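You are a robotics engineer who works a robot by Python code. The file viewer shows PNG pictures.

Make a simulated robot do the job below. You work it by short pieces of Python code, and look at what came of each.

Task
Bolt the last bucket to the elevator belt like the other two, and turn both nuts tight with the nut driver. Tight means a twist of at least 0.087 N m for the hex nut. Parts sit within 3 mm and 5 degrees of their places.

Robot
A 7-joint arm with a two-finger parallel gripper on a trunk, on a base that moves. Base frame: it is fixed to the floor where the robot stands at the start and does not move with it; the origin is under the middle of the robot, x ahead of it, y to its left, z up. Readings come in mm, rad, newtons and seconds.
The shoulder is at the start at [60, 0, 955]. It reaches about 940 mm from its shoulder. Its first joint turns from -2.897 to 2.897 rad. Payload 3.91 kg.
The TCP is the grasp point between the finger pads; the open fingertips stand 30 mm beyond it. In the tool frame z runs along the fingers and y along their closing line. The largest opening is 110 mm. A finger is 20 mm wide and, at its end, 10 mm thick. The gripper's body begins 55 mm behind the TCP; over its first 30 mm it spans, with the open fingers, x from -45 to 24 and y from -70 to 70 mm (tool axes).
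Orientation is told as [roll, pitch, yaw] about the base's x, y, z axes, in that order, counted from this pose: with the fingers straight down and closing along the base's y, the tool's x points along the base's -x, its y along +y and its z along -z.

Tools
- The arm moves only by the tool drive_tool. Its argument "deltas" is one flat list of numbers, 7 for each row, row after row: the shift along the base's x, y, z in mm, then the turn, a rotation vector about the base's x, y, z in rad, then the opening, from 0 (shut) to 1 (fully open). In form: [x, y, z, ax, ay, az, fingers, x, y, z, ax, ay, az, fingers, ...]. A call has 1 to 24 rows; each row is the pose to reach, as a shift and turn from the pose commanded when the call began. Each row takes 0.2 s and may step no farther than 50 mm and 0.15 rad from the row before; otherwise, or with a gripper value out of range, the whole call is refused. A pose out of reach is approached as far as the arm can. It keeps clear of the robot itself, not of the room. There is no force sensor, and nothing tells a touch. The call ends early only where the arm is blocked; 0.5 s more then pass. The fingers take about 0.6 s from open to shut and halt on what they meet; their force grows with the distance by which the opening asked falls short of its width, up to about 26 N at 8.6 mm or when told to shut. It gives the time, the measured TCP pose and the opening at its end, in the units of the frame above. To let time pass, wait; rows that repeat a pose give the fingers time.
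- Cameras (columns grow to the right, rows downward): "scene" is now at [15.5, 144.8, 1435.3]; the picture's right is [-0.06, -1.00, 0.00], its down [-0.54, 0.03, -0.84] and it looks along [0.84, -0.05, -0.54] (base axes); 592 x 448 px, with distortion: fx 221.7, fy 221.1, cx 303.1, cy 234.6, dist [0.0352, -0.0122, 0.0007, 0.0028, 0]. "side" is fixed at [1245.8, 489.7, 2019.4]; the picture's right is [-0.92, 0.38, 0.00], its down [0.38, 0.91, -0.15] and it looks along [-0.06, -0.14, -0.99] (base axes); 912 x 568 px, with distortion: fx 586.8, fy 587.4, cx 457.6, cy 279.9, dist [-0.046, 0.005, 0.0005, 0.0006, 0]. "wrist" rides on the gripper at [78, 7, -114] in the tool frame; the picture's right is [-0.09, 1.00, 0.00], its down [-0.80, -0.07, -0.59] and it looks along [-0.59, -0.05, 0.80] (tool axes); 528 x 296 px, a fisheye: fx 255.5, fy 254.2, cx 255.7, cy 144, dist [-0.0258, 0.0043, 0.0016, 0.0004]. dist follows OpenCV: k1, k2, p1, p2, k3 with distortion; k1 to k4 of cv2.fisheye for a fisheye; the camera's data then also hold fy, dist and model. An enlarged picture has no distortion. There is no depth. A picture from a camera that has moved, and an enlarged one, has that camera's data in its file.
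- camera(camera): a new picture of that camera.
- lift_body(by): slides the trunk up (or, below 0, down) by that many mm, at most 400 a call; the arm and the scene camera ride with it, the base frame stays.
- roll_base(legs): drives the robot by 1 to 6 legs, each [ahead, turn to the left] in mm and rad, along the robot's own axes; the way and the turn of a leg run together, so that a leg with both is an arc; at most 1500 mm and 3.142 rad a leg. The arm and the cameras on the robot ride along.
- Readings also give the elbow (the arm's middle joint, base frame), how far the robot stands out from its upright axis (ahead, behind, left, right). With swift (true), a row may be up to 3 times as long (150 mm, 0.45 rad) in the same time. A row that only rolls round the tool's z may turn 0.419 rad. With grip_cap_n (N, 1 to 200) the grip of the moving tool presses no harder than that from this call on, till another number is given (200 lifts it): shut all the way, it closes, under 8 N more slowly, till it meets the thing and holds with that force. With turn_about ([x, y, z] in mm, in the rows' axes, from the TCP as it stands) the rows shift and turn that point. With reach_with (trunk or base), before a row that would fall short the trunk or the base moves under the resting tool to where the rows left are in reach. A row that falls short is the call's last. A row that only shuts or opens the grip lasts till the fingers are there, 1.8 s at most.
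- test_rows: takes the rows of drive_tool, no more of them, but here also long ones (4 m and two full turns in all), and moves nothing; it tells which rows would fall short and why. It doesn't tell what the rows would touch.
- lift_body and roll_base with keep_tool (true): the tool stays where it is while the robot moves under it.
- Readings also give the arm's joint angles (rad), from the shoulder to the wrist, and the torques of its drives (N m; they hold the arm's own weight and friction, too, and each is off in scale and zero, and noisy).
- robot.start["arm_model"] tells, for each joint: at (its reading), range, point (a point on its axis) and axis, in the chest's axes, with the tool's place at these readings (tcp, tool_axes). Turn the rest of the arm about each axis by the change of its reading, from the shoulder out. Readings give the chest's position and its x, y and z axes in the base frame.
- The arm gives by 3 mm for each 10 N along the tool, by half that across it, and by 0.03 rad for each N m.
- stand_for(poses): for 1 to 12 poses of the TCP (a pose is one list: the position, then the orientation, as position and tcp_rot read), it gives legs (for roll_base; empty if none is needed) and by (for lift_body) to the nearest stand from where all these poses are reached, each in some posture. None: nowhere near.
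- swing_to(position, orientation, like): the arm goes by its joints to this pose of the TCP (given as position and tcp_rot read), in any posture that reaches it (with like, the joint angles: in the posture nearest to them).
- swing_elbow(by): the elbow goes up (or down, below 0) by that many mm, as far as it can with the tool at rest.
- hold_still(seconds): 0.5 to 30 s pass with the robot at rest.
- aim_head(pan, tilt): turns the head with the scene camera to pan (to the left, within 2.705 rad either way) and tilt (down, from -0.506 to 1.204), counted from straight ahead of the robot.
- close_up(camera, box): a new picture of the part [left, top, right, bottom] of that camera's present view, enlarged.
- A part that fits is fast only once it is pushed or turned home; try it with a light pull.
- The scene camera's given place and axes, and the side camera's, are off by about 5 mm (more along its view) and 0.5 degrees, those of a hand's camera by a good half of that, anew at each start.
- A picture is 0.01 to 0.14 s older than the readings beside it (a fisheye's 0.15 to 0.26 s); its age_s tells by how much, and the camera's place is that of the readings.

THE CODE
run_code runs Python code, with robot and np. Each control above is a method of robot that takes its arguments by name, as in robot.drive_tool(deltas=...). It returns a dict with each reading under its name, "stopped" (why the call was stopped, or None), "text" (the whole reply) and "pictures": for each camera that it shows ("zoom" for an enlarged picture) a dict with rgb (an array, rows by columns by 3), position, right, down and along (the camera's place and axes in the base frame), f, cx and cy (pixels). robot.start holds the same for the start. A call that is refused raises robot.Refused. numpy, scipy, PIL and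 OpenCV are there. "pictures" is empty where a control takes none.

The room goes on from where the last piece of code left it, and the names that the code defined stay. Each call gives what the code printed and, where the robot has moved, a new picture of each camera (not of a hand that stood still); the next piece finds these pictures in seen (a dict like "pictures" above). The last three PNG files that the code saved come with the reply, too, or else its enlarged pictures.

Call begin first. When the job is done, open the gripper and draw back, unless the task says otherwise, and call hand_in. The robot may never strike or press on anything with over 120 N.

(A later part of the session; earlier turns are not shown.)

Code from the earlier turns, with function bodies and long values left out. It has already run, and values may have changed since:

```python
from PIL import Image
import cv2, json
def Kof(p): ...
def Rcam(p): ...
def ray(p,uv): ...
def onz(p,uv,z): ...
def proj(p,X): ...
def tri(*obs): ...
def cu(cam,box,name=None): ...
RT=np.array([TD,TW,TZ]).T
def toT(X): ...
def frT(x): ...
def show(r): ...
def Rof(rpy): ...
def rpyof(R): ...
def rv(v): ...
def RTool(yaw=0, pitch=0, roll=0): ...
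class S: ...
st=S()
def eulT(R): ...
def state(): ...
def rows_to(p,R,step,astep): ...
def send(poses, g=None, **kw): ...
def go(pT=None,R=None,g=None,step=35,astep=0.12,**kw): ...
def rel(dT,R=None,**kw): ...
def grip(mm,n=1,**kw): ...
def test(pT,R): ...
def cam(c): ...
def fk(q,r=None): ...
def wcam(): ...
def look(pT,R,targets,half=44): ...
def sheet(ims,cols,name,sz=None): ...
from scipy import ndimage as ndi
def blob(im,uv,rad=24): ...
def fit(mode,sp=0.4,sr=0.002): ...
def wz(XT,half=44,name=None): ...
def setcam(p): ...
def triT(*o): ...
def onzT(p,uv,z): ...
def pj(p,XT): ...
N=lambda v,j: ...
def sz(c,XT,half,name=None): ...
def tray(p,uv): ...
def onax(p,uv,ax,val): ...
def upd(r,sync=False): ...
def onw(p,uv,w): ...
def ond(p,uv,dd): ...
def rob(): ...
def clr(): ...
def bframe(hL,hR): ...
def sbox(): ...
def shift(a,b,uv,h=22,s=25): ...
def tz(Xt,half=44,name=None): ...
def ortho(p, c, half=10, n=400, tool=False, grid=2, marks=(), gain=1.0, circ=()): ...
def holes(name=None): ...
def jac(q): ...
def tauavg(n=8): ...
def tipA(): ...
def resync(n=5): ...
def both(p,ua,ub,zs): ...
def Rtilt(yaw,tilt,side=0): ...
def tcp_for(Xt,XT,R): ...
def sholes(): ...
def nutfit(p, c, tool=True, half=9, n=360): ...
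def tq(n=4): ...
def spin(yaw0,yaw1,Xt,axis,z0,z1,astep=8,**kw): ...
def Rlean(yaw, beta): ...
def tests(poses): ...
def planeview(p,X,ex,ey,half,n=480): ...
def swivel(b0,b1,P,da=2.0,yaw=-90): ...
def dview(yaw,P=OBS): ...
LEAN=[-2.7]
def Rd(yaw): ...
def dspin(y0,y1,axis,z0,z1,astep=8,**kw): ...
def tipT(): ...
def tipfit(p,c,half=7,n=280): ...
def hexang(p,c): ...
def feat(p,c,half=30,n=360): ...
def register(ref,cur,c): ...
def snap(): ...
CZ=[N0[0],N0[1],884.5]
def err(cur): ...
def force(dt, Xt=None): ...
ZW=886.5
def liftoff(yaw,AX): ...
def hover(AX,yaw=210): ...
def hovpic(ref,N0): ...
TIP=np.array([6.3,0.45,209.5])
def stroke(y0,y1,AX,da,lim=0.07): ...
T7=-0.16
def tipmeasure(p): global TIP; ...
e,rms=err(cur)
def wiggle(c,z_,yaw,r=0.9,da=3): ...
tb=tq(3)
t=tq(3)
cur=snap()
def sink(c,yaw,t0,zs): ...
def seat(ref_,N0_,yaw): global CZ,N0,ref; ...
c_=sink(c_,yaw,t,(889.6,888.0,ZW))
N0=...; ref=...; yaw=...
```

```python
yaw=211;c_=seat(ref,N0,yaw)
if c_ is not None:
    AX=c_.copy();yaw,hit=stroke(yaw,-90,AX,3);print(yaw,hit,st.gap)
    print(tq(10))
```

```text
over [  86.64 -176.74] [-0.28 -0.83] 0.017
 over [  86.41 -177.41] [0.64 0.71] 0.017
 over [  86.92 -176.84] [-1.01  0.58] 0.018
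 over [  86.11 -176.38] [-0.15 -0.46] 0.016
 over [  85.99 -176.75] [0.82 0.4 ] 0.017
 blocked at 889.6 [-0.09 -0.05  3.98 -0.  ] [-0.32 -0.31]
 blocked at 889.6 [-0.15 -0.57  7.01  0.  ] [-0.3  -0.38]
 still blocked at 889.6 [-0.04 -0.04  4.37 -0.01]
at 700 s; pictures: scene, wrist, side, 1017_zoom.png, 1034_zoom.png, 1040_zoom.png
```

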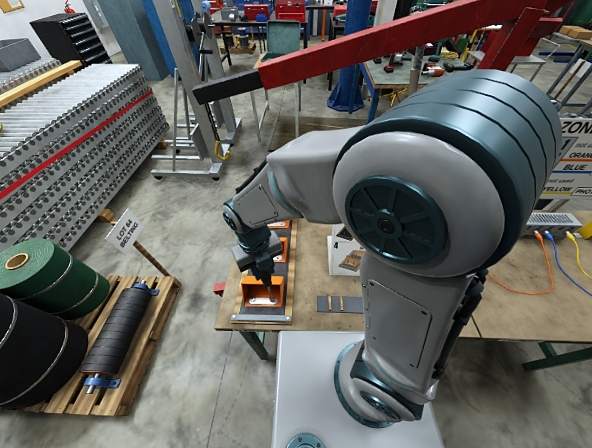

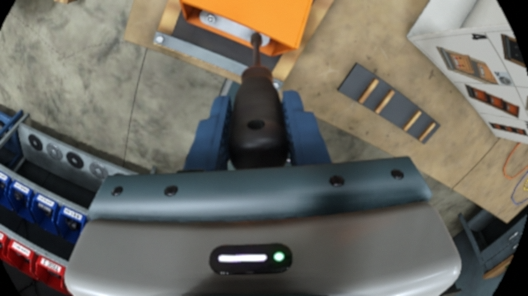

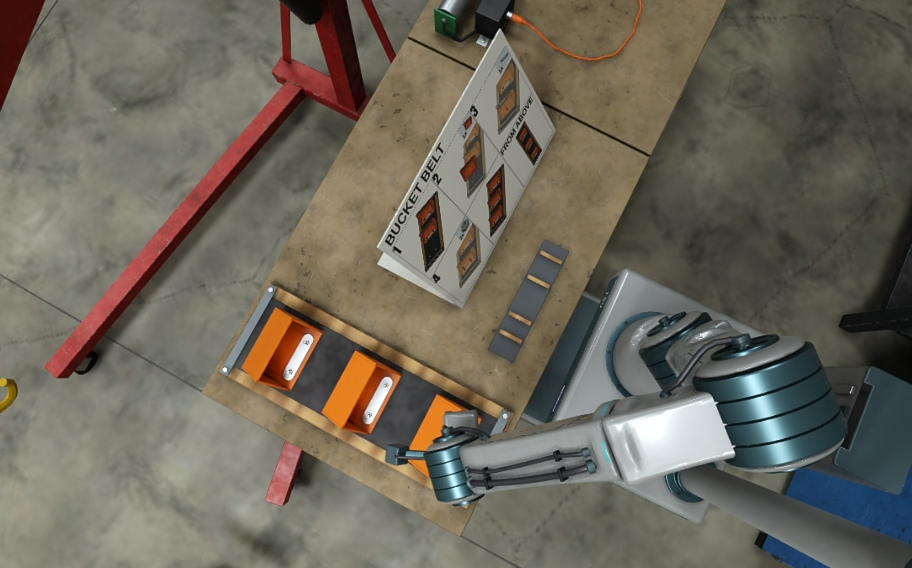

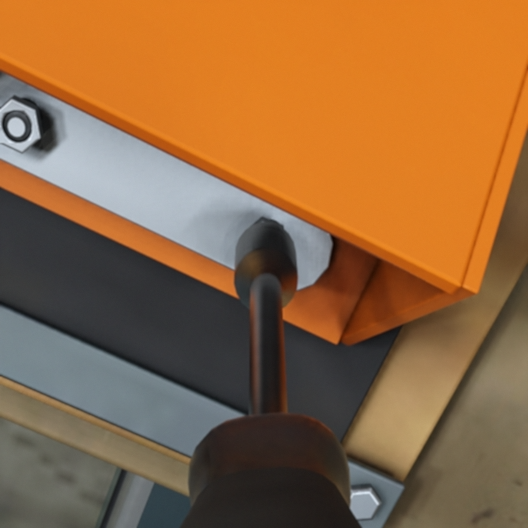

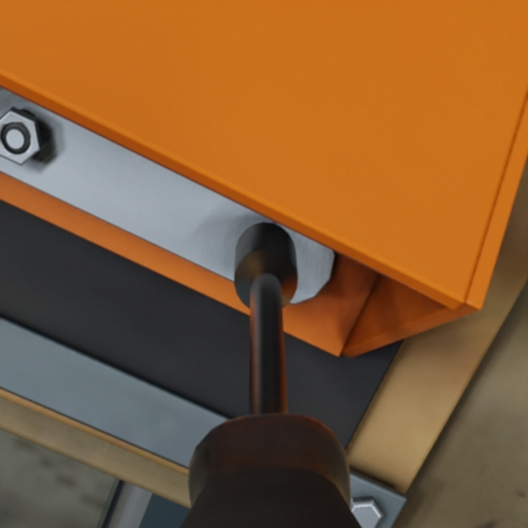

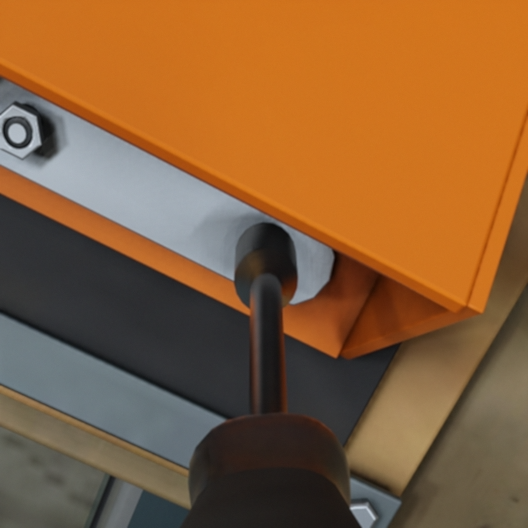

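```python
def drop(c,yaw,ztop,tries=6):
    for tr in range(tries):
        go(tcp_for(TIP,[*c,ztop+3],Rd(yaw)),step=2);go(tcp_for(TIP,[*c,ztop+0.8],Rd(yaw)),step=1.1);t0=tq(3)
        e0,_=err(tz(TIP+[5,0,0]))
        ok=True
        for z_ in np.arange(ztop-0.6,ZW-0.1,-1.3):
            go(tcp_for(TIP,[*c,z_],Rd(yaw)),step=1.5);F=force(tq(2)-t0)
            if F[2]>2.5: ok=False;break
        e,rms=err(tz(TIP+[5,0,0]));print(' try',c,'e0',e0,'z',round(z_,1),'e',e,'F',F)
        if ok or z_<ztop-3.3:
            go(tcp_for(TIP,[*c,ZW],Rd(yaw)),step=1.5);return c
        c=c+np.clip(e,-1,1)*0.9
    return None
e,_=err(snap());print(e)
c_=drop(tipT()[:2]+e,yaw,891.1)
```

```text
[-0.11 -0.46]
 try [  86.23 -177.2 ] e0 [0.17 0.12] z 889.2 e [0.37 0.06] F [ 0.09 -0.23  6.56 -0.01]
 try [  86.56 -177.15] e0 [ 0.1  -0.02] z 890.5 e [ 0.02 -0.2 ] F [0.14 0.03 3.1  0.01]
 try [  86.58 -177.33] e0 [ 0.05 -0.81] z 889.2 e [ 0.33 -0.76] F [ 0.13 -0.16  3.82  0.  ]
 try [  86.87 -178.02] e0 [-0.46  0.16] z 890.5 e [-0.4   0.13] F [ 0.07 -0.01  4.02 -0.  ]
 try [  86.51 -177.9 ] e0 [0.51 0.55] z 886.6 e [0.31 0.19] F [-0.08 -0.3  -0.09  0.01]
at 731 s; pictures: scene, wrist, side, 1093_zoom.png, 1099_zoom.png, 1112_zoom.png
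```

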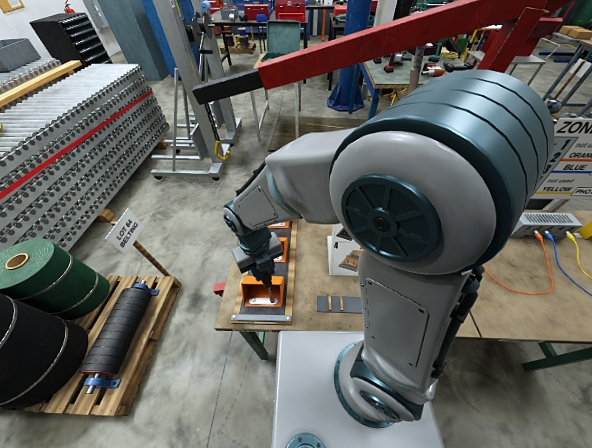

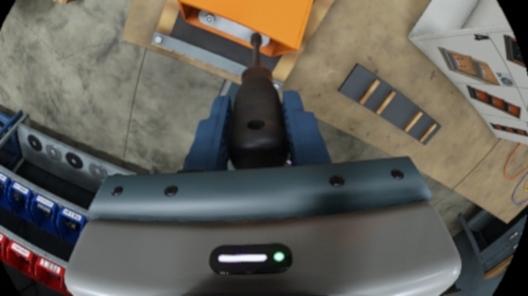

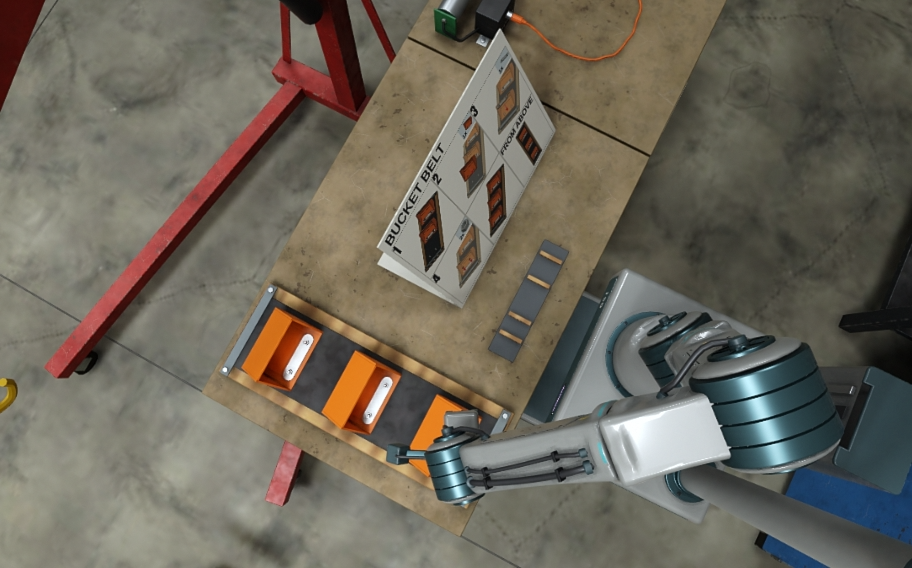

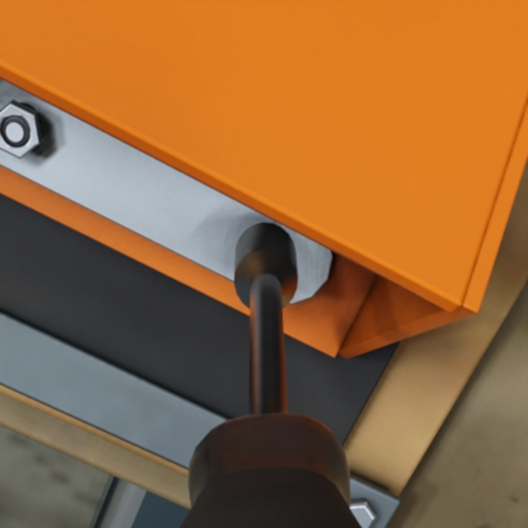

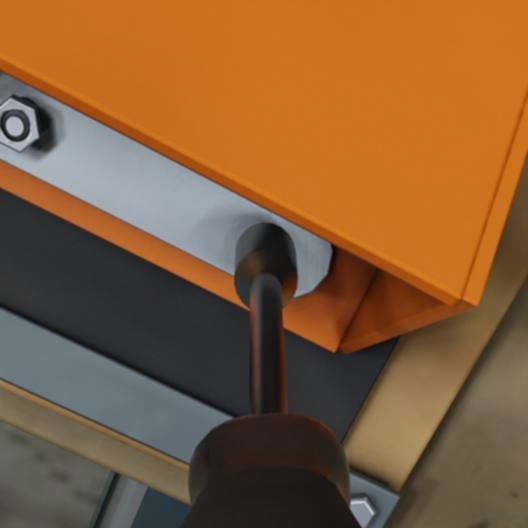

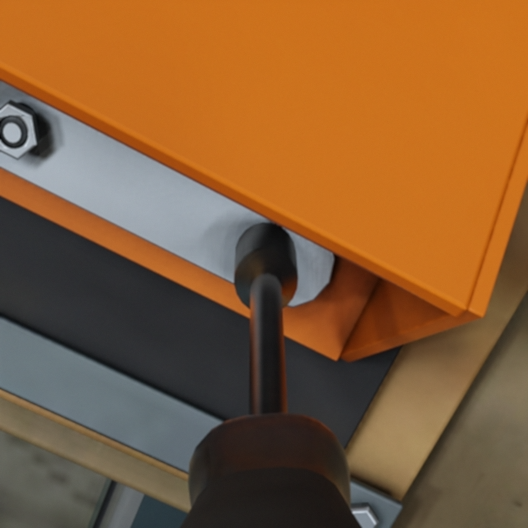

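```python
AX=np.array([86.2,-177.4]);yaw,hit=stroke(yaw,-90,AX,3);print(yaw,hit,st.gap)
print(tq(10))
Image.fromarray(tz(TIP+[5,0,0])['rgb']).save('z1.png')
```

```text
[(208, -0.01), (205, 0.05), (202, 0.02), (199, 0.02), (196, 0.05), (193, 0.04), (190, 0.03), (187, 0.0), (184, -0.02), (181, -0.02), (178, -0.04), (175, 0.02), (172, 0.05), (169, -0.0), (166, 0.03), (163, -0.06), (160, 0.04), (157, -0.05), (154, -0.05), (151, 0.05), (148, -0.09), (145, 0.01), (142, -0.05), (139, 0.05), (136, 0.01), (133, 0.03), (130, 0.0), (127, 0.01), (124, 0.04), (121, -0.04), (118, 0.01), (115, -0.05), (112, 0.02), (109, -0.05), (106, 0.01), (103, -0.01), (100, 0.05), (97, 0.02), (94, -0.07), (91, 0.03), (88, 0.02), (85, 0.04), (82, 0.03), (79, 0.02), (76, 0.0), (73, -0.04), (70, -0.01), (67, 0.03), (64, -0.04), (61, 0.03), (58, -0.02), (55, 0.02), (52, 0.03), (49, 0.02), (46, -0.04), (43, 0.02), (40, -0.03), (37, 0.03), (34, -0.04), (31, 0.0), (28, 0.01), (25, -0.03), (22, 0.02), (19, 0.03), (16, -0.01), (13, 0.04), (10, 0.0), (7, 0.01), (4, -0.02), (1, 0.05), (-2, -0.03), (-5, 0.02), (-8, -0.02), (-11, 0.0), (-14, 0.01), (-17, 0.0), (-20, -0.03), (-23, 0.03), (-26, 0.01), (-29, -0.04), (-32, 0.0), (-35, 0.05), (-38, 0.02), (-41, -0.04), (-44, -0.01), (-47, 0.03), (-50, 0.05), (-53, 0.01), (-56, 0.02), (-59, 0.02), (-62, 0.0), (-65, -0.03), (-68, -0.09), (-71, 0.02), (-74, -0.03), (-77, 0.01), (-80, 0.03), (-83, -0.02), (-86, -0.01), (-89, 0.05), (-90, 0.0)]
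-90 False 31.6
[  0.27 -10.    -1.64  -6.27  -0.21  -0.44  -0.13]
at 806 s; pictures: scene, wrist, side, z1.png
```

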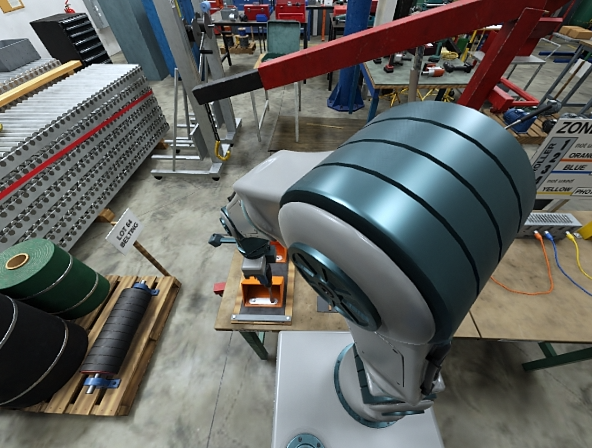

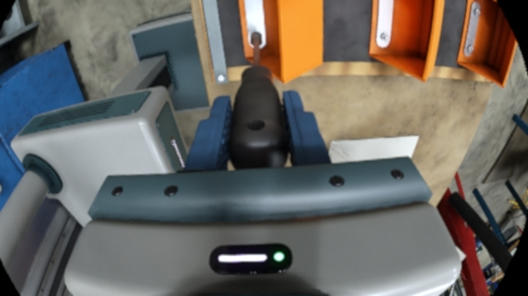

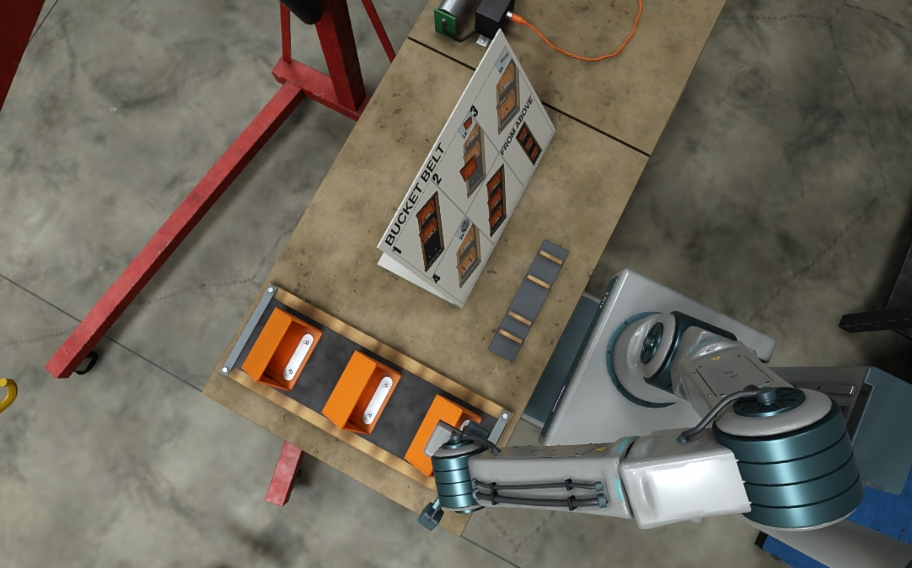

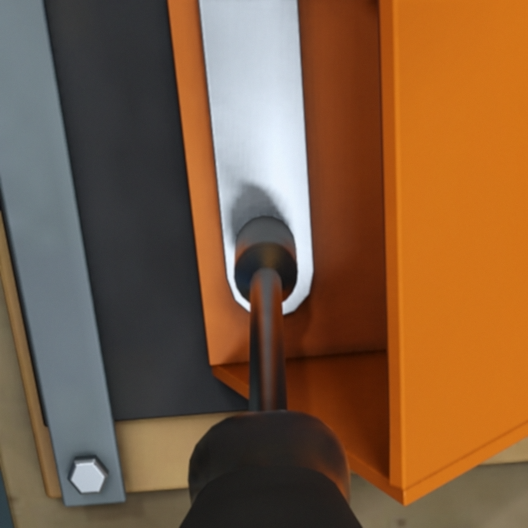

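```python
print(st.q)
liftoff(yaw,AX);dspin(yaw,210,AX,902,902,astep=8.4);yaw=210;print(st.q)
ref,N0,ang=hover(AX);tipmeasure(ref);print(TIP);sheet(hovpic(ref,N0),2,'z1.png')
```

```text
[-1.64  0.21 -0.86  2.24  0.18  0.81  2.25]
[-1.13  0.13 -0.33  2.22  0.07  0.85 -2.89]
nut [  85.5  -176.75  894.4 ] 0.97 angle [np.float64(-11.0), np.float64(-5.0), np.float64(-2.0)]
 tip dx 1.55 48.8
[  8.7    0.45 209.5 ]
at 818 s; pictures: scene, wrist, side, z1.png
```

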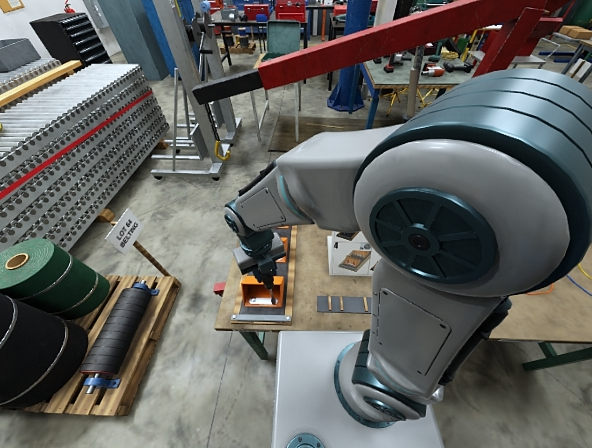

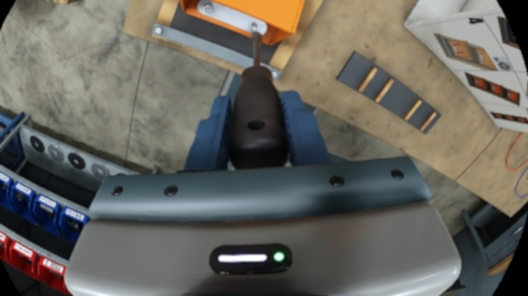

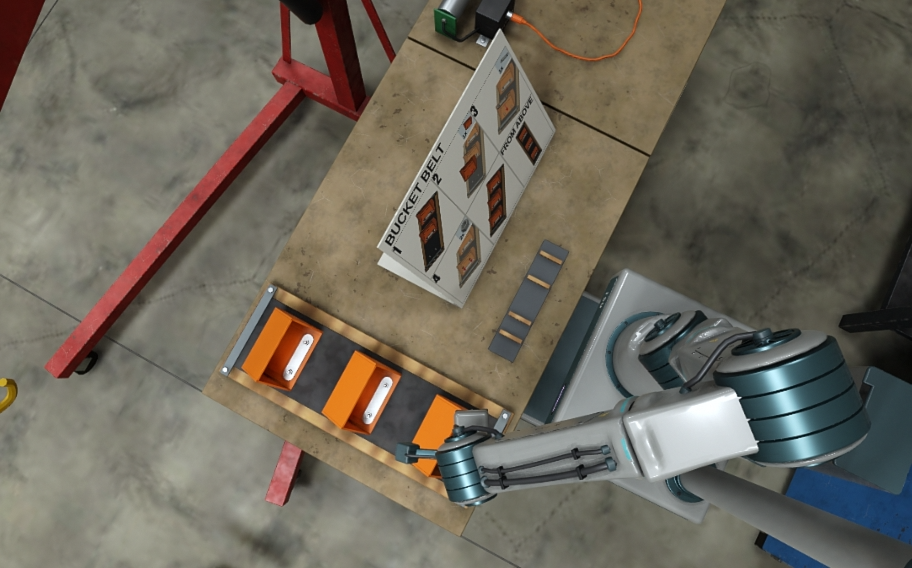

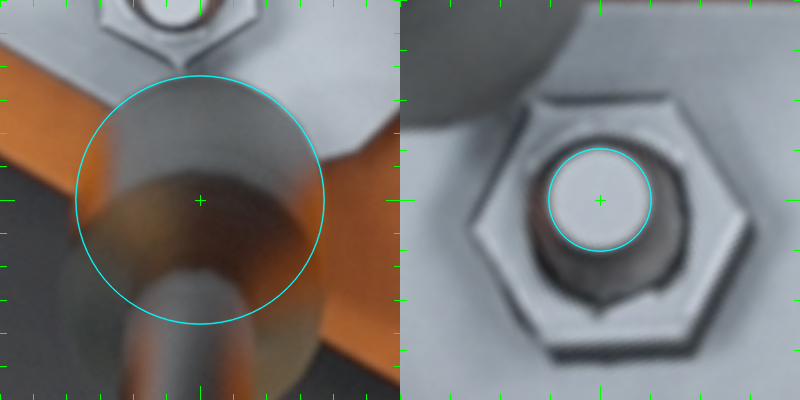

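```python
def setlean(): LEAN[0]=-np.degrees(np.arctan((TIP[0]+3.3)/189.8))
BIAS=np.array([0.2,0.35])
def drop(c,yaw,ztop,tries=8):
    for tr in range(tries):
        go(tcp_for(TIP,[*c,ztop+3],Rd(yaw)),step=2);go(tcp_for(TIP,[*c,ztop+1.0],Rd(yaw)),step=1.1);t0=tq(3)
        ok=True
        for z_ in np.r_[np.arange(ztop-0.5,ZW+0.4,-1.3),ZW]:
            go(tcp_for(TIP,[*c,z_],Rd(yaw)),step=1.5);F=force(tq(2)-t0)
            if F[2]>2.5: ok=False;break
        e,rms=err(tz(TIP+[5,0,0]));print(' try',c,'z',round(z_,1),'e',e,rms,'F',F)
        if ok: return c
        c=c+np.clip(e-BIAS,-1,1)*0.8
    return None
def seat(ref_,N0_,yaw,ztop):
    global ref,N0,CZ
    ref,N0=ref_,N0_;CZ=[N0[0],N0[1],884.5]
    e=N0[:2]-toT(ref['tp']+ref['tR']@TIP)[:2];c=tipT()[:2]+e-BIAS
    for k in range(2):
        go(tcp_for(TIP,[*c,900],Rd(yaw)),step=5);go(tcp_for(TIP,[*c,896],Rd(yaw)),step=2)
        e,rms=err(snap());print(' over',c,e,rms)
        if rms>0.08: print('bad match');return None
        c=c+0.7*(e-BIAS)
        if np.linalg.norm(e-BIAS)<0.7: break
    return drop(c,yaw,ztop)
print(hexang(ref,[N0[0],N0[1],890.2]))
setlean();ref,N0,ang=hover(AX);tipmeasure(ref);print(TIP,LEAN,hexang(ref,[N0[0],N0[1],890.2]))
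yaw=211;c_=seat(ref,N0,yaw,890.3)
if c_ is not None:
    AX=(c_+AX)/2;yaw,hit=stroke(yaw,-90,AX,3);print(yaw,hit,st.gap)
    print(tq(10))
Image.fromarray(tz(TIP+[5,0,0])['rgb']).save('z1.png')
```

```text
2.0
nut [  85.5  -176.85  894.4 ] 0.97 angle [np.float64(-12.0), np.float64(-7.0), np.float64(0.0)]
 tip dx 0.05 35.9
[  8.75   0.45 209.5 ] [np.float64(-3.617678737714025)] 3.0
 over [  85.   -177.07] [-2.75 -1.4 ] 0.013
 over [  82.94 -178.3 ] [ 0.01 -0.21] 0.009
 try [  82.8  -178.69] z 889.8 e [-0.73 -0.31] 0.012 F [ 0.04  0.36  3.58 -0.  ]
 try [  82.06 -179.22] z 886.5 e [0.34 0.32] 0.014 F [-0.17  0.43  0.43  0.02]
[(208, 0.05), (205, -0.02), (202, -0.05), (199, 0.04), (196, 0.04), (193, 0.05), (190, 0.03), (187, 0.04), (184, -0.02), (181, 0.0), (178, 0.04), (175, 0.02), (172, 0.05), (169, 0.02), (166, 0.05), (163, 0.02), (160, 0.03), (157, -0.01), (154, 0.02), (151, -0.07), (148, 0.0), (145, -0.01), (142, -0.02), (139, 0.05), (136, 0.04), (133, 0.0), (130, -0.04), (127, -0.01), (124, 0.01), (121, 0.01), (118, 0.03), (115, 0.03), (112, 0.03), (109, 0.02), (106, -0.06), (103, -0.02), (100, -0.03), (97, 0.05), (94, 0.0), (91, -0.01), (88, 0.05), (85, 0.03), (82, 0.02), (79, 0.01), (76, 0.03), (73, 0.01), (70, 0.0), (67, 0.05), (64, 0.03), (61, 0.04), (58, -0.01), (55, 0.02), (52, 0.04), (49, 0.04), (46, 0.03), (43, 0.05), (40, 0.04), (37, 0.07)]
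37 True 31.6
[ 0.39 -9.32 -0.77 -6.22 -0.2  -0.45 -0.14]
at 908 s; pictures: scene, wrist, side, z1.png
```

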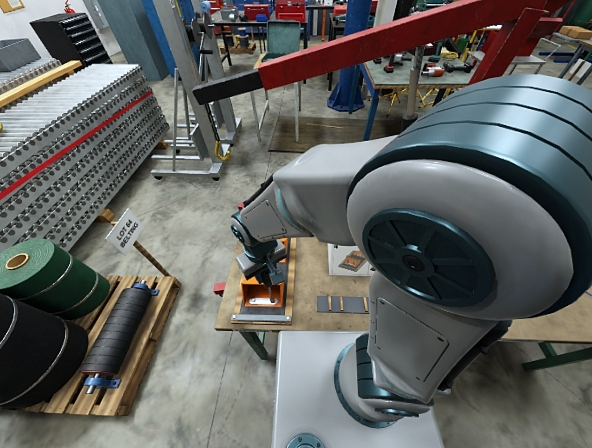

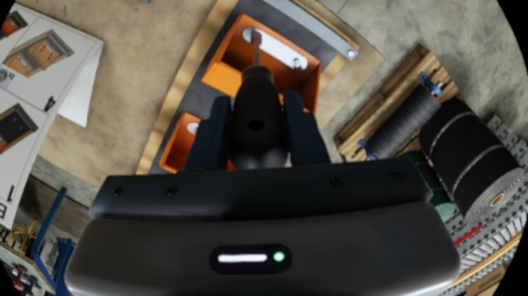

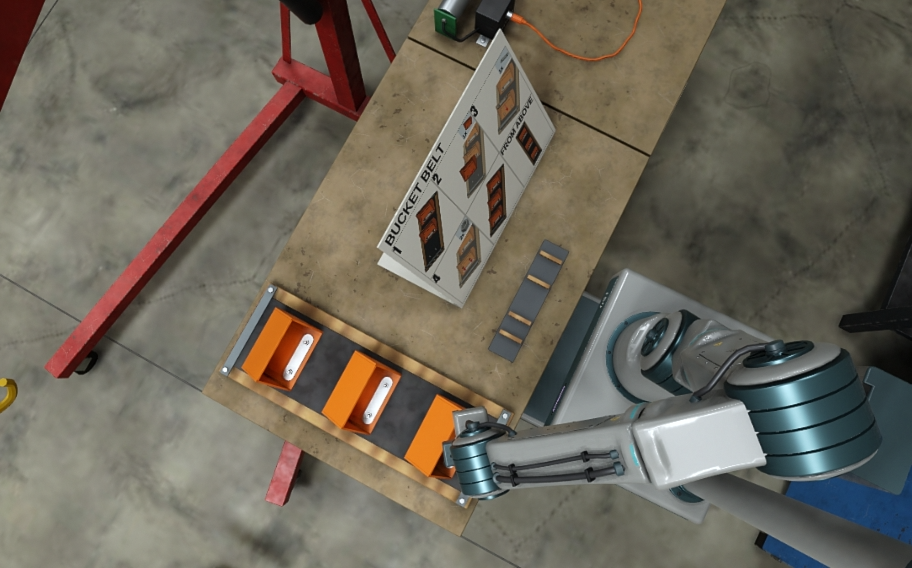

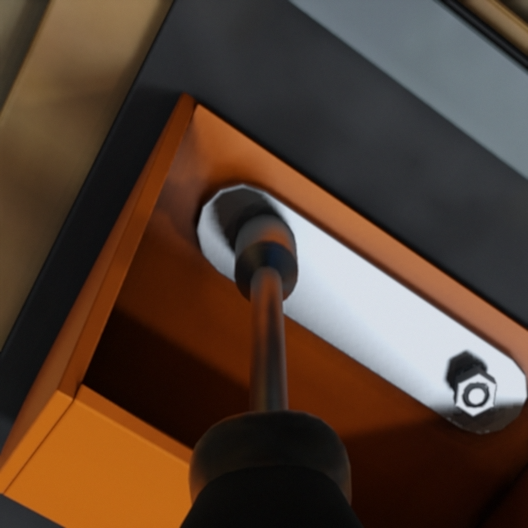

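```python
state();print(AX,tipT(),toT(st.p+st.R@TIP));print(st.r['text'])
cur=snap();print(err(cur));TIP0=TIP.copy()
Image.fromarray(ortho(cur,TIP,14,n=500,tool=True,circ=[7.45],gain=1.6)).save('z1.png')
```

```text
t 908.1 pT [  83.75 -180.1  1095.1 ] cmd [  80.82 -181.37 1096.13] rpy [ 0.23 -3.38 37.03] cmd [ 0.   -3.62 37.  ] gap 31.6 
 q [-1.47  0.1  -0.66  2.33  0.09  0.67  0.12] tau [ 0.32 -9.08 -0.6  -6.23 -0.19 -0.43 -0.17] trunk [-605.0, 5.0]
[  84.13 -178.31] [  84.13 -178.31  886.5 ] [  85.86 -176.89  885.45]
t: 908.1
position: [1274.2, 604.4, 1095.1]
tcp_rot: [0.004, -0.059, -0.229]
finger_gap: 31.6
joint angles: [-1.468, 0.105, -0.656, 2.327, 0.094, 0.674, 0.122]
joint torques: [0.32, -9.08, -0.6, -6.23, -0.19, -0.43, -0.17]
elbow: [999.9, 631.7, 1533.8]
trunk travel left (down, up): [-605.0, 5.0]
robot x, y, heading: [889.8, 652.1, -0.85]
stands out: [341.0, 258.0, 312.0, 258.0]
chest position: [889.3, 653.6, 1161.0]
chest axes: [[0.6608, -0.7506, 0.0001], [0.7506, 0.6608, -0.0002], [0.0, 0.0002, 1.0]]
head pan, tilt: [0.0, 0.902]
(array([-0.88, -0.21]), 0.203)
at 909 s; pictures: scene, wrist, side, z1.png
```

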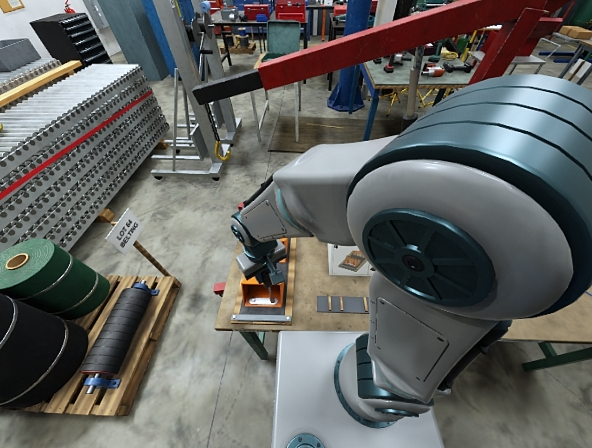

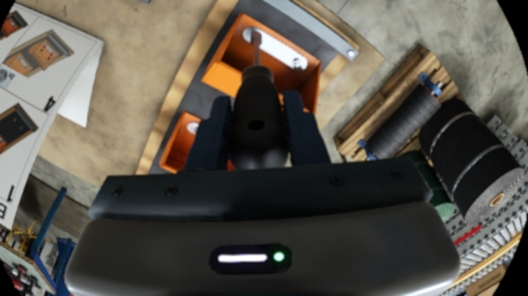

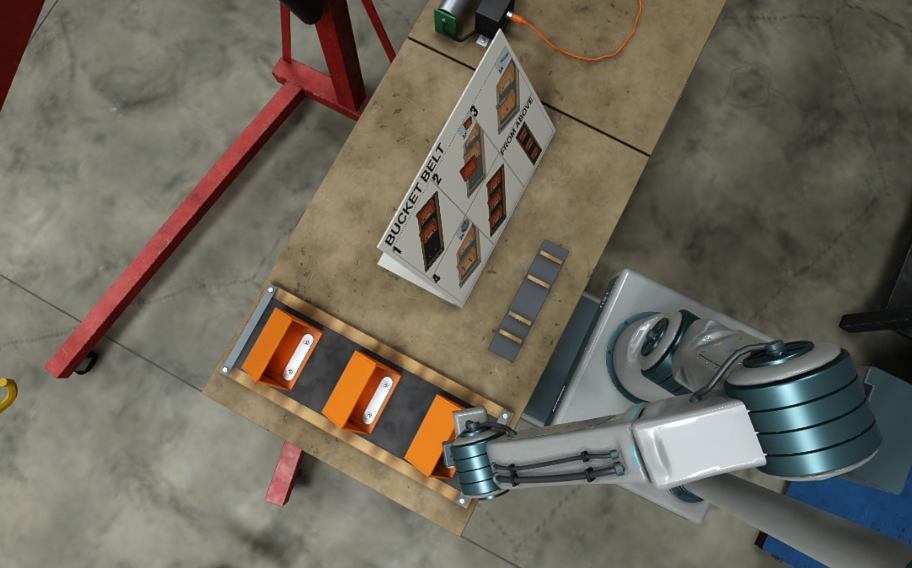

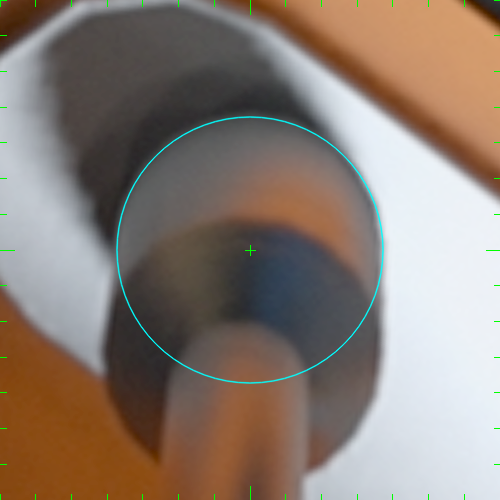

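```python
st.cp=st.cp+RT@np.array([3.4,1.6,-0.8]);AX=np.array([85.7,-177.4])
go(tcp_for(TIP,[*AX,ZW],Rd(yaw)),step=1);print(tq(6),toT(st.p)-toT(st.cp))
def stroke(y0,y1,AX,da,lim=0.07):
    y=y0;log=[];offs=[];hit=False
    while y>y1+1e-6:
        yn=max(y1,y-da);dspin(y,yn,AX,ZW,ZW,astep=7.5);y=yn;t7=st.tau[6]-T7;offs.append(toT(st.p)-toT(st.cp))
        if t7>lim*0.8: t7=tq(3)[6]-T7
        if t7>lim: t7=tq(8)[6]-T7
        log.append(t7)
        if t7>lim: hit=True;break
    n=max(1,int(round(30/da)))
    print('twist per 30 deg',np.array([np.mean(log[i:i+n]) for i in range(0,len(log),n)]),'last',np.array(log[-6:]),'offset',np.mean(offs,0))
    return y,hit
yaw,hit=stroke(yaw,-90,AX,3);print(yaw,hit,st.gap);print(tq(10))
```

```text
[-0.13 -8.66 -0.18 -4.74  0.02  0.59 -0.14] [-2.16 -0.74  0.97]
twist per 30 deg [0.05 0.06] last [0.03 0.04 0.06 0.03 0.06 0.11] offset [-2.03 -0.45  1.  ]
-11 True 31.6
[ 0.35 -8.64 -0.99 -5.11 -0.22  0.5  -0.15]
at 967 s; pictures: scene, wrist, side
```

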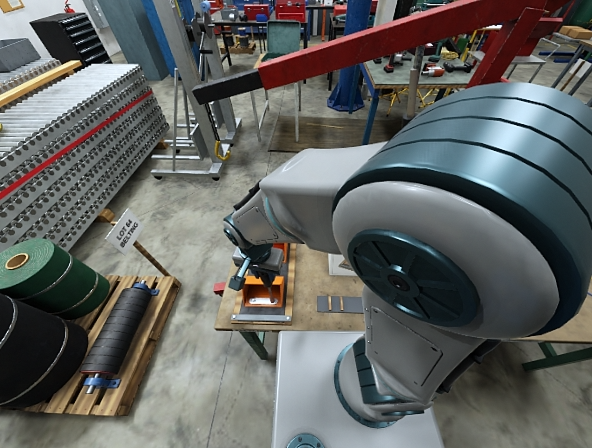

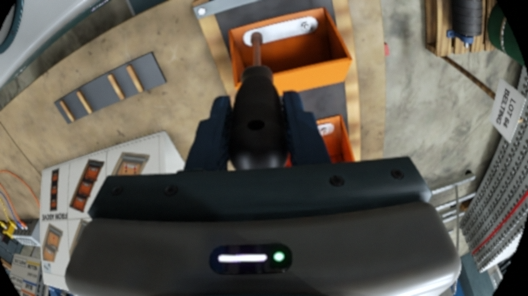

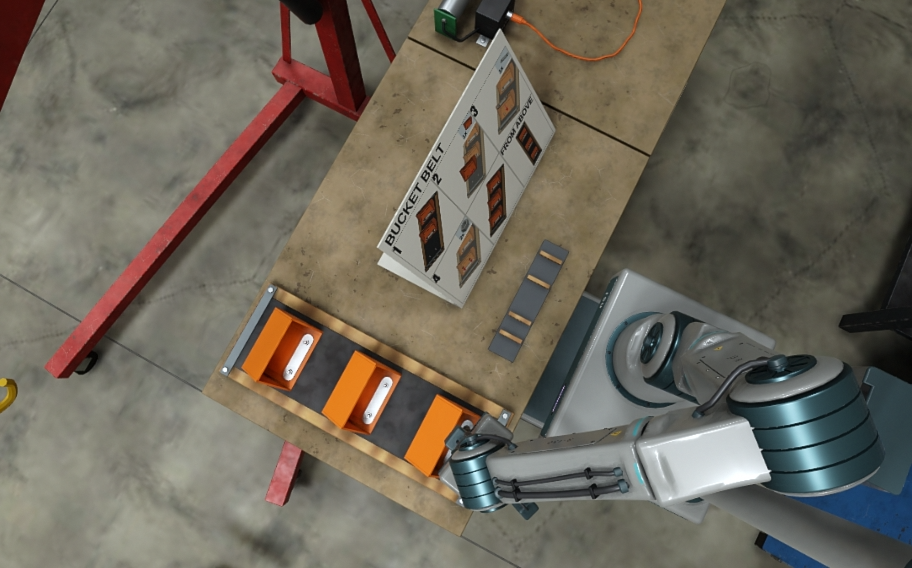

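```python
st.cp=st.cp+RT@np.array([-1.0,-0.3,0.3])
go(tcp_for(TIP,[*AX,ZW],Rd(yaw)),step=1)
rel([0,0,0.01]);print(tq(4),toT(st.p)-toT(st.cp),eulT(st.R))
for k in range(3):
    dspin(yaw,yaw-3,AX,ZW,ZW);yaw-=3;L=[st.tau[6]-T7];Q=[st.q[6]]
    for i in range(14): upd(robot.hold_still(seconds=0.5));L.append(st.tau[6]-T7);Q.append(st.q[6])
    print(yaw,np.array(L),Q[0],Q[-1],eulT(st.R),st.tau)
```

```text
[ 0.5  -8.42 -1.19 -5.01 -0.31  0.42 -0.14] [-2.   -1.53  0.46] [  0.46  -3.32 -11.04]
-14 [0.22 0.13 0.17 0.15 0.08 0.07 0.09 0.01 0.07 0.   0.09 0.08 0.01 0.06 0.06] 1.049 1.056 [  0.29  -3.38 -13.91] [ 0.33 -9.06 -1.   -5.46 -0.32  0.54 -0.1 ]
-17 [ 0.24  0.13  0.1   0.1   0.07  0.1   0.01  0.06  0.02 -0.01 -0.01 -0.04  0.06  0.05 -0.03] 1.105 1.112 [  0.29  -3.38 -17.17] [ 0.47 -8.39 -1.1  -4.89 -0.36  0.64 -0.19]
-20 [0.25 0.02 0.16 0.1  0.07 0.08 0.04 0.07 0.06 0.02 0.07 0.07 0.02 0.02 0.01] 1.161 1.161 [  0.23  -3.32 -19.92] [ 0.54 -8.89 -0.98 -5.03 -0.25  0.44 -0.15]
at 993 s; pictures: scene, wrist, side
```

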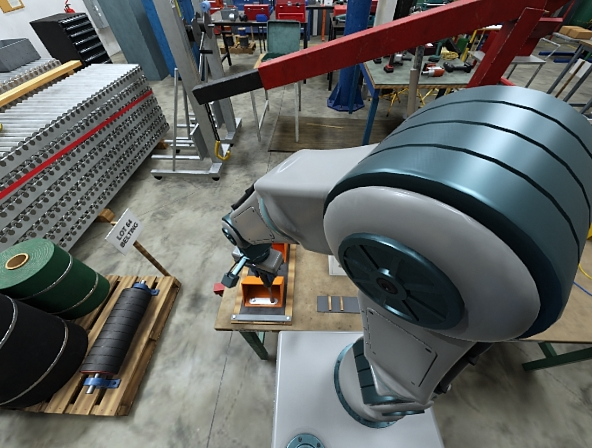

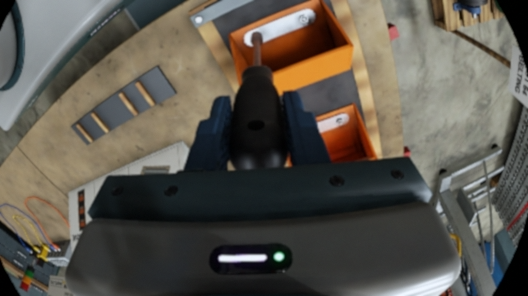

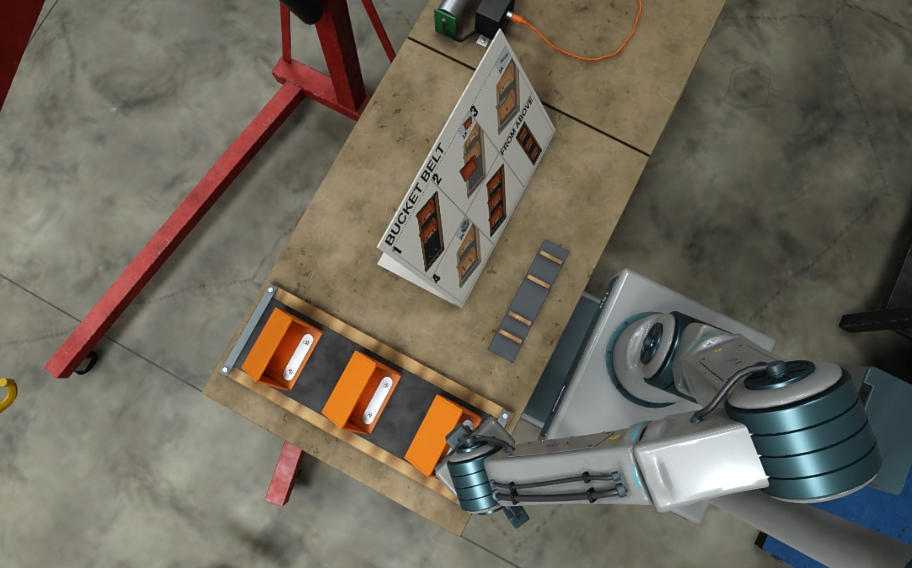

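```python
yawB=yaw
dspin(yaw,yaw+1.5,AX,ZW,ZW);yaw+=1.5
liftoff(yaw,AX);go(tcp_for(TIP,[AX[0]-4,AX[1],925],Rd(yaw)),step=6)
resync()
dspin(yaw,210,tipT()[:2],925,925,astep=8.4);yaw=210;print(st.q)
AXB=np.array([85.7,-177.4])
ref,N0,ang=hover(AXB);tipmeasure(ref);print(TIP,hexang(ref,[N0[0],N0[1],889.7]),toT(st.p)-toT(st.cp))
sheet(hovpic(ref,N0),2,'z1.png')
```

```text
resync [-0.52 -1.59  0.58] [ 0.22 -0.06 -0.25] [0.55 0.81 0.77]
[-1.54  0.11 -0.75  2.19  0.12  0.94 -2.93]
nut [  86.8  -176.55  894.4 ] 0.95 angle [np.float64(-6.0), np.float64(9.0), np.float64(13.0)]
 tip dx 0.35 39.9
[  9.1    0.45 209.5 ] 13.0 [ 0.12 -0.2   0.17]
at 1009 s; pictures: scene, wrist, side, z1.png
```

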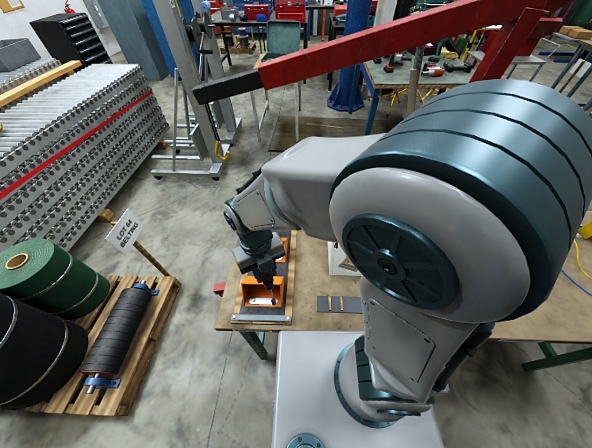

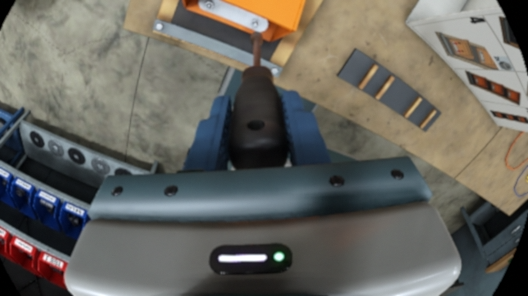

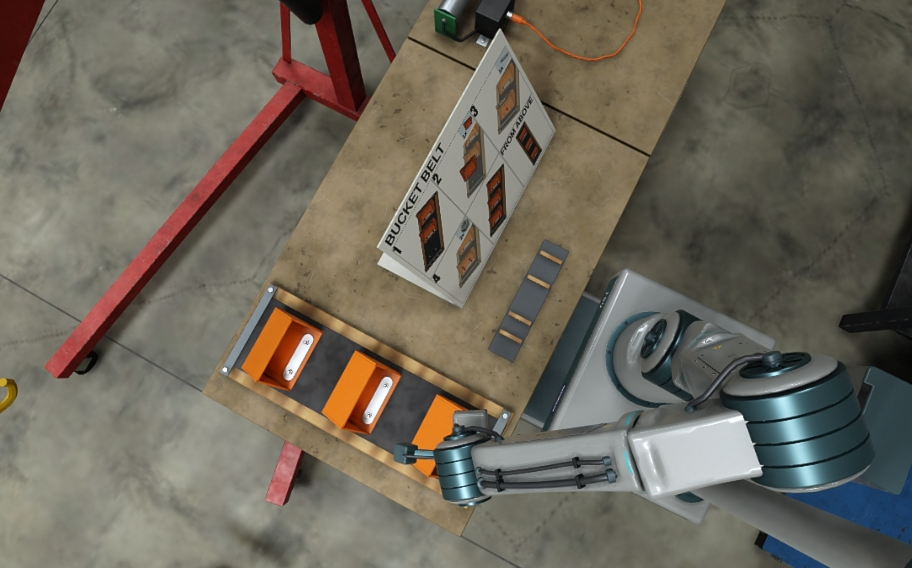

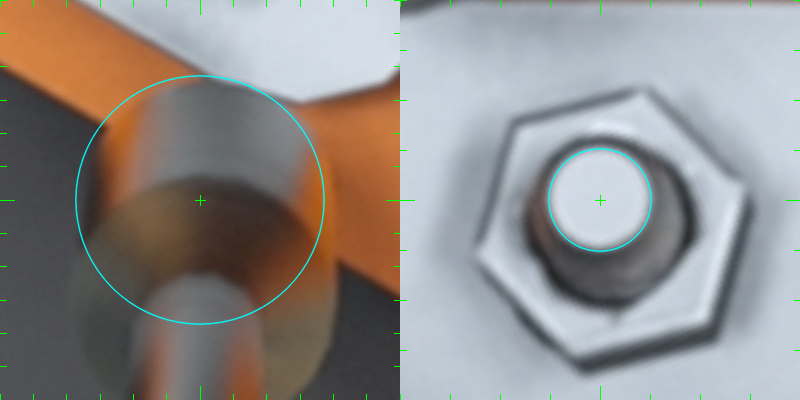

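```python
TIP=np.array([8.8,0.85,209.5]);setlean()
go(tcp_for(TIP,[70,-180,1000],Rd(210)),step=15)
dspin(210,90,[70,-180],1000,1000,astep=8)
upd(robot.roll_base(legs=[[-150,0]]),True);rob()
go(tcp_for(TIP,[65,-120,1000],Rd(90)),step=25);resync();resync();print(st.q)
dspin(90,210,[65,-120],1000,1000,astep=8);yaw=210;print(st.q)
go(tcp_for(TIP,[72,-120,920],Rd(210)),step=12)
AXA=np.array([86.0,-113.4])
ref,N0,ang=hover(AXA);tipmeasure(ref);print(TIP,hexang(ref,[N0[0],N0[1],893.6]),toT(st.p)-toT(st.cp))
CZ=[N0[0],N0[1],884.5]
sheet(hovpic(ref,N0)+[ortho(ref,CZ,30,n=400)],3,'z1.png')
```

```text
robot [-355.98 -443.51    0.  ] 1.6204747524192697 arm [[-293.44 -446.06 1160.88]
 [-277.67 -466.35 1541.91]
 [ -82.78 -201.65 1415.87]]
resync [-1.94 -0.28 -1.29] [-0.01  0.01 -0.  ] [0.81 0.47 0.48]
resync [ 0.65 -0.13 -0.15] [-0.02  0.03 -0.  ] [0.69 0.2  0.51]
[-1.18  0.31 -0.61  1.72  0.25  1.14 -1.06]
[-0.9   0.35 -0.26  1.6   0.1   1.27 -3.02]
nut [  87.4 -113.   894.4] 0.98 angle [np.float64(0.0), np.float64(0.0), np.float64(-8.0)]
 tip dx 0.15 73.8
[  8.95   0.85 209.5 ] 0.0 [ 0.38 -1.35 -0.54]
at 1033 s; pictures: scene, wrist, side, z1.png
```

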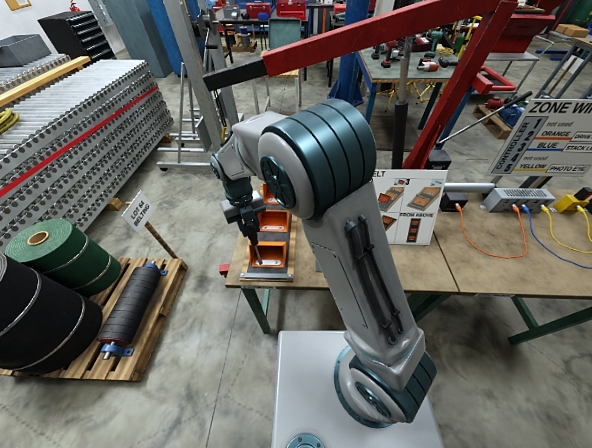

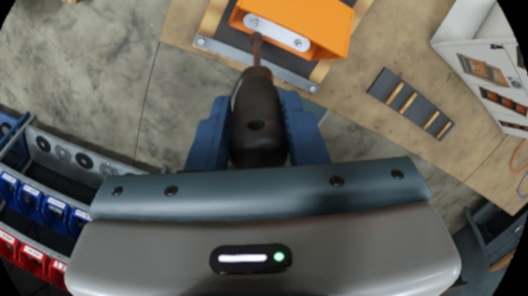

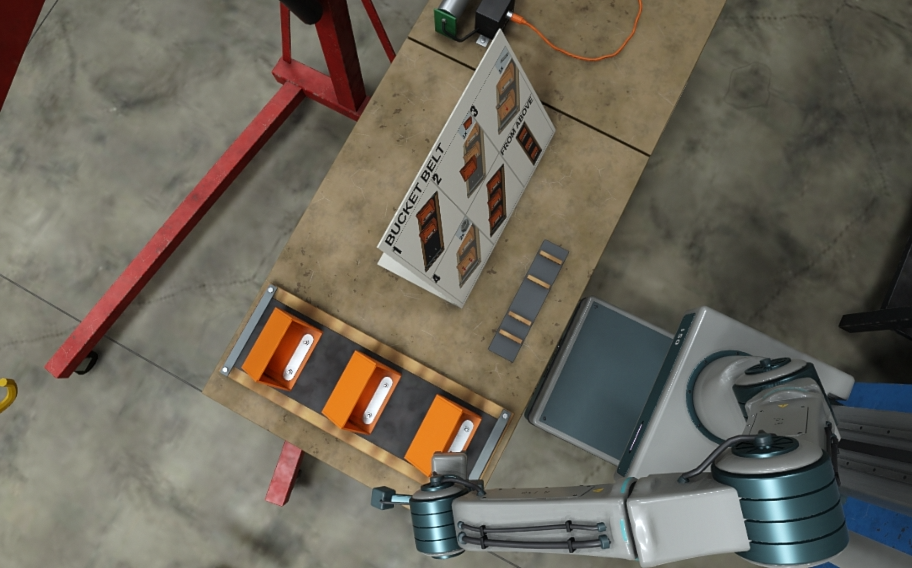

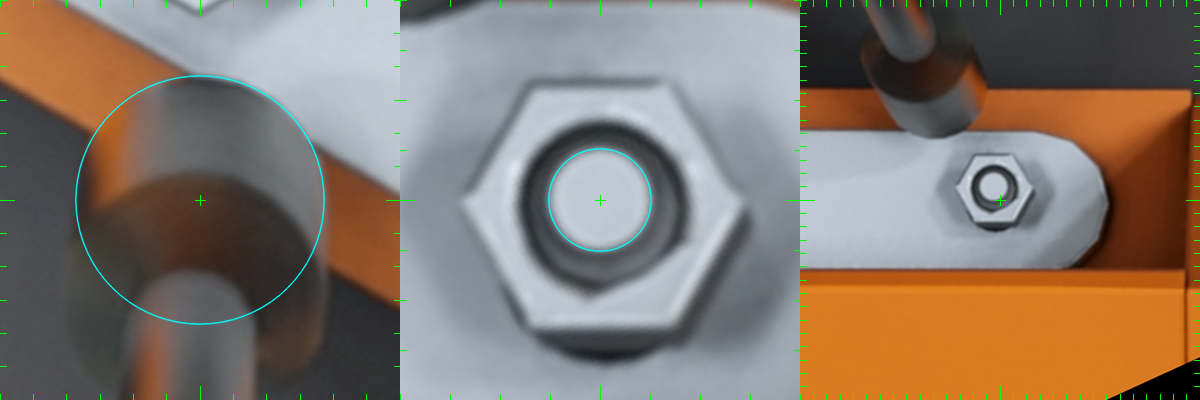

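```python
def stroke(y0,y1,AX,da,lim=0.17):
    y=y0;log=[];offs=[];hit=False
    while y>y1+1e-6:
        yn=max(y1,y-da);dspin(y,yn,AX,ZW,ZW,astep=7.5);y=yn;log.append(st.tau[6]-T7);offs.append(toT(st.p)-toT(st.cp))
        if np.mean(log[-2:])>lim or log[-1]>lim+0.1: hit=True;break
    print('twist',np.array(log),'offset',np.mean(offs,0),'q',st.q)
    return y,hit
dspin(210,150,tipT()[:2],900,902);yaw=150
ref,N0,ang=hover(AXA,150);tipmeasure(ref);print(TIP,st.q);pic=hovpic(ref,N0)
c_=seat(ref,N0,150,893.6)
if c_ is not None:
    AX=c_.copy();yaw,hit=stroke(150,-150,AX,20);print(yaw,hit,st.gap)
    if not hit:
        liftoff(yaw,AX);dspin(yaw,150,AX,902,902,astep=8.4);yaw=150
        ref,N0,ang=hover(AX,150);tipmeasure(ref);print(TIP);pic+=hovpic(ref,N0)
sheet(pic,4,'z1.png')
```

```text
nut [  85.75 -115.15  894.4 ] 0.99 angle [np.float64(1.0), np.float64(1.0), np.float64(-5.0)]
 tip dx -0.05 58.3
[  8.9    0.85 209.5 ] [-0.93  0.47 -0.33  1.74  0.25  0.99 -2.09]
 over [  85.37 -115.19] [0.79 0.68] 0.018
 try [  85.78 -114.96] z 893.1 e [0.65 0.51] 0.021 F [-0.03 -0.27  2.51 -0.03]
 try [  86.14 -114.83] z 893.1 e [0.55 0.78] 0.023 F [-0.05  0.11  3.5   0.03]
 try [  86.42 -114.49] z 886.5 e [-0.04  0.41] 0.022 F [-0.76  0.86  0.05  0.02]
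twist [-0.02  0.02  0.03 -0.05  0.02 -0.01 -0.02  0.    0.04 -0.02 -0.03 -0.02 -0.02 -0.03  0.04] offset [-0.56  0.05  0.08] q [-1.51  1.03 -1.42  1.7   1.01  1.43  2.56]
-150 False 31.6
nut [  86.02 -114.24  894.4 ] 0.99 angle [np.float64(4.0), np.float64(3.0), np.float64(3.0)]
 tip dx 0.9 45.2
[  9.8    0.85 209.5 ]
at 1087 s; pictures: scene, wrist, side, z1.png
```

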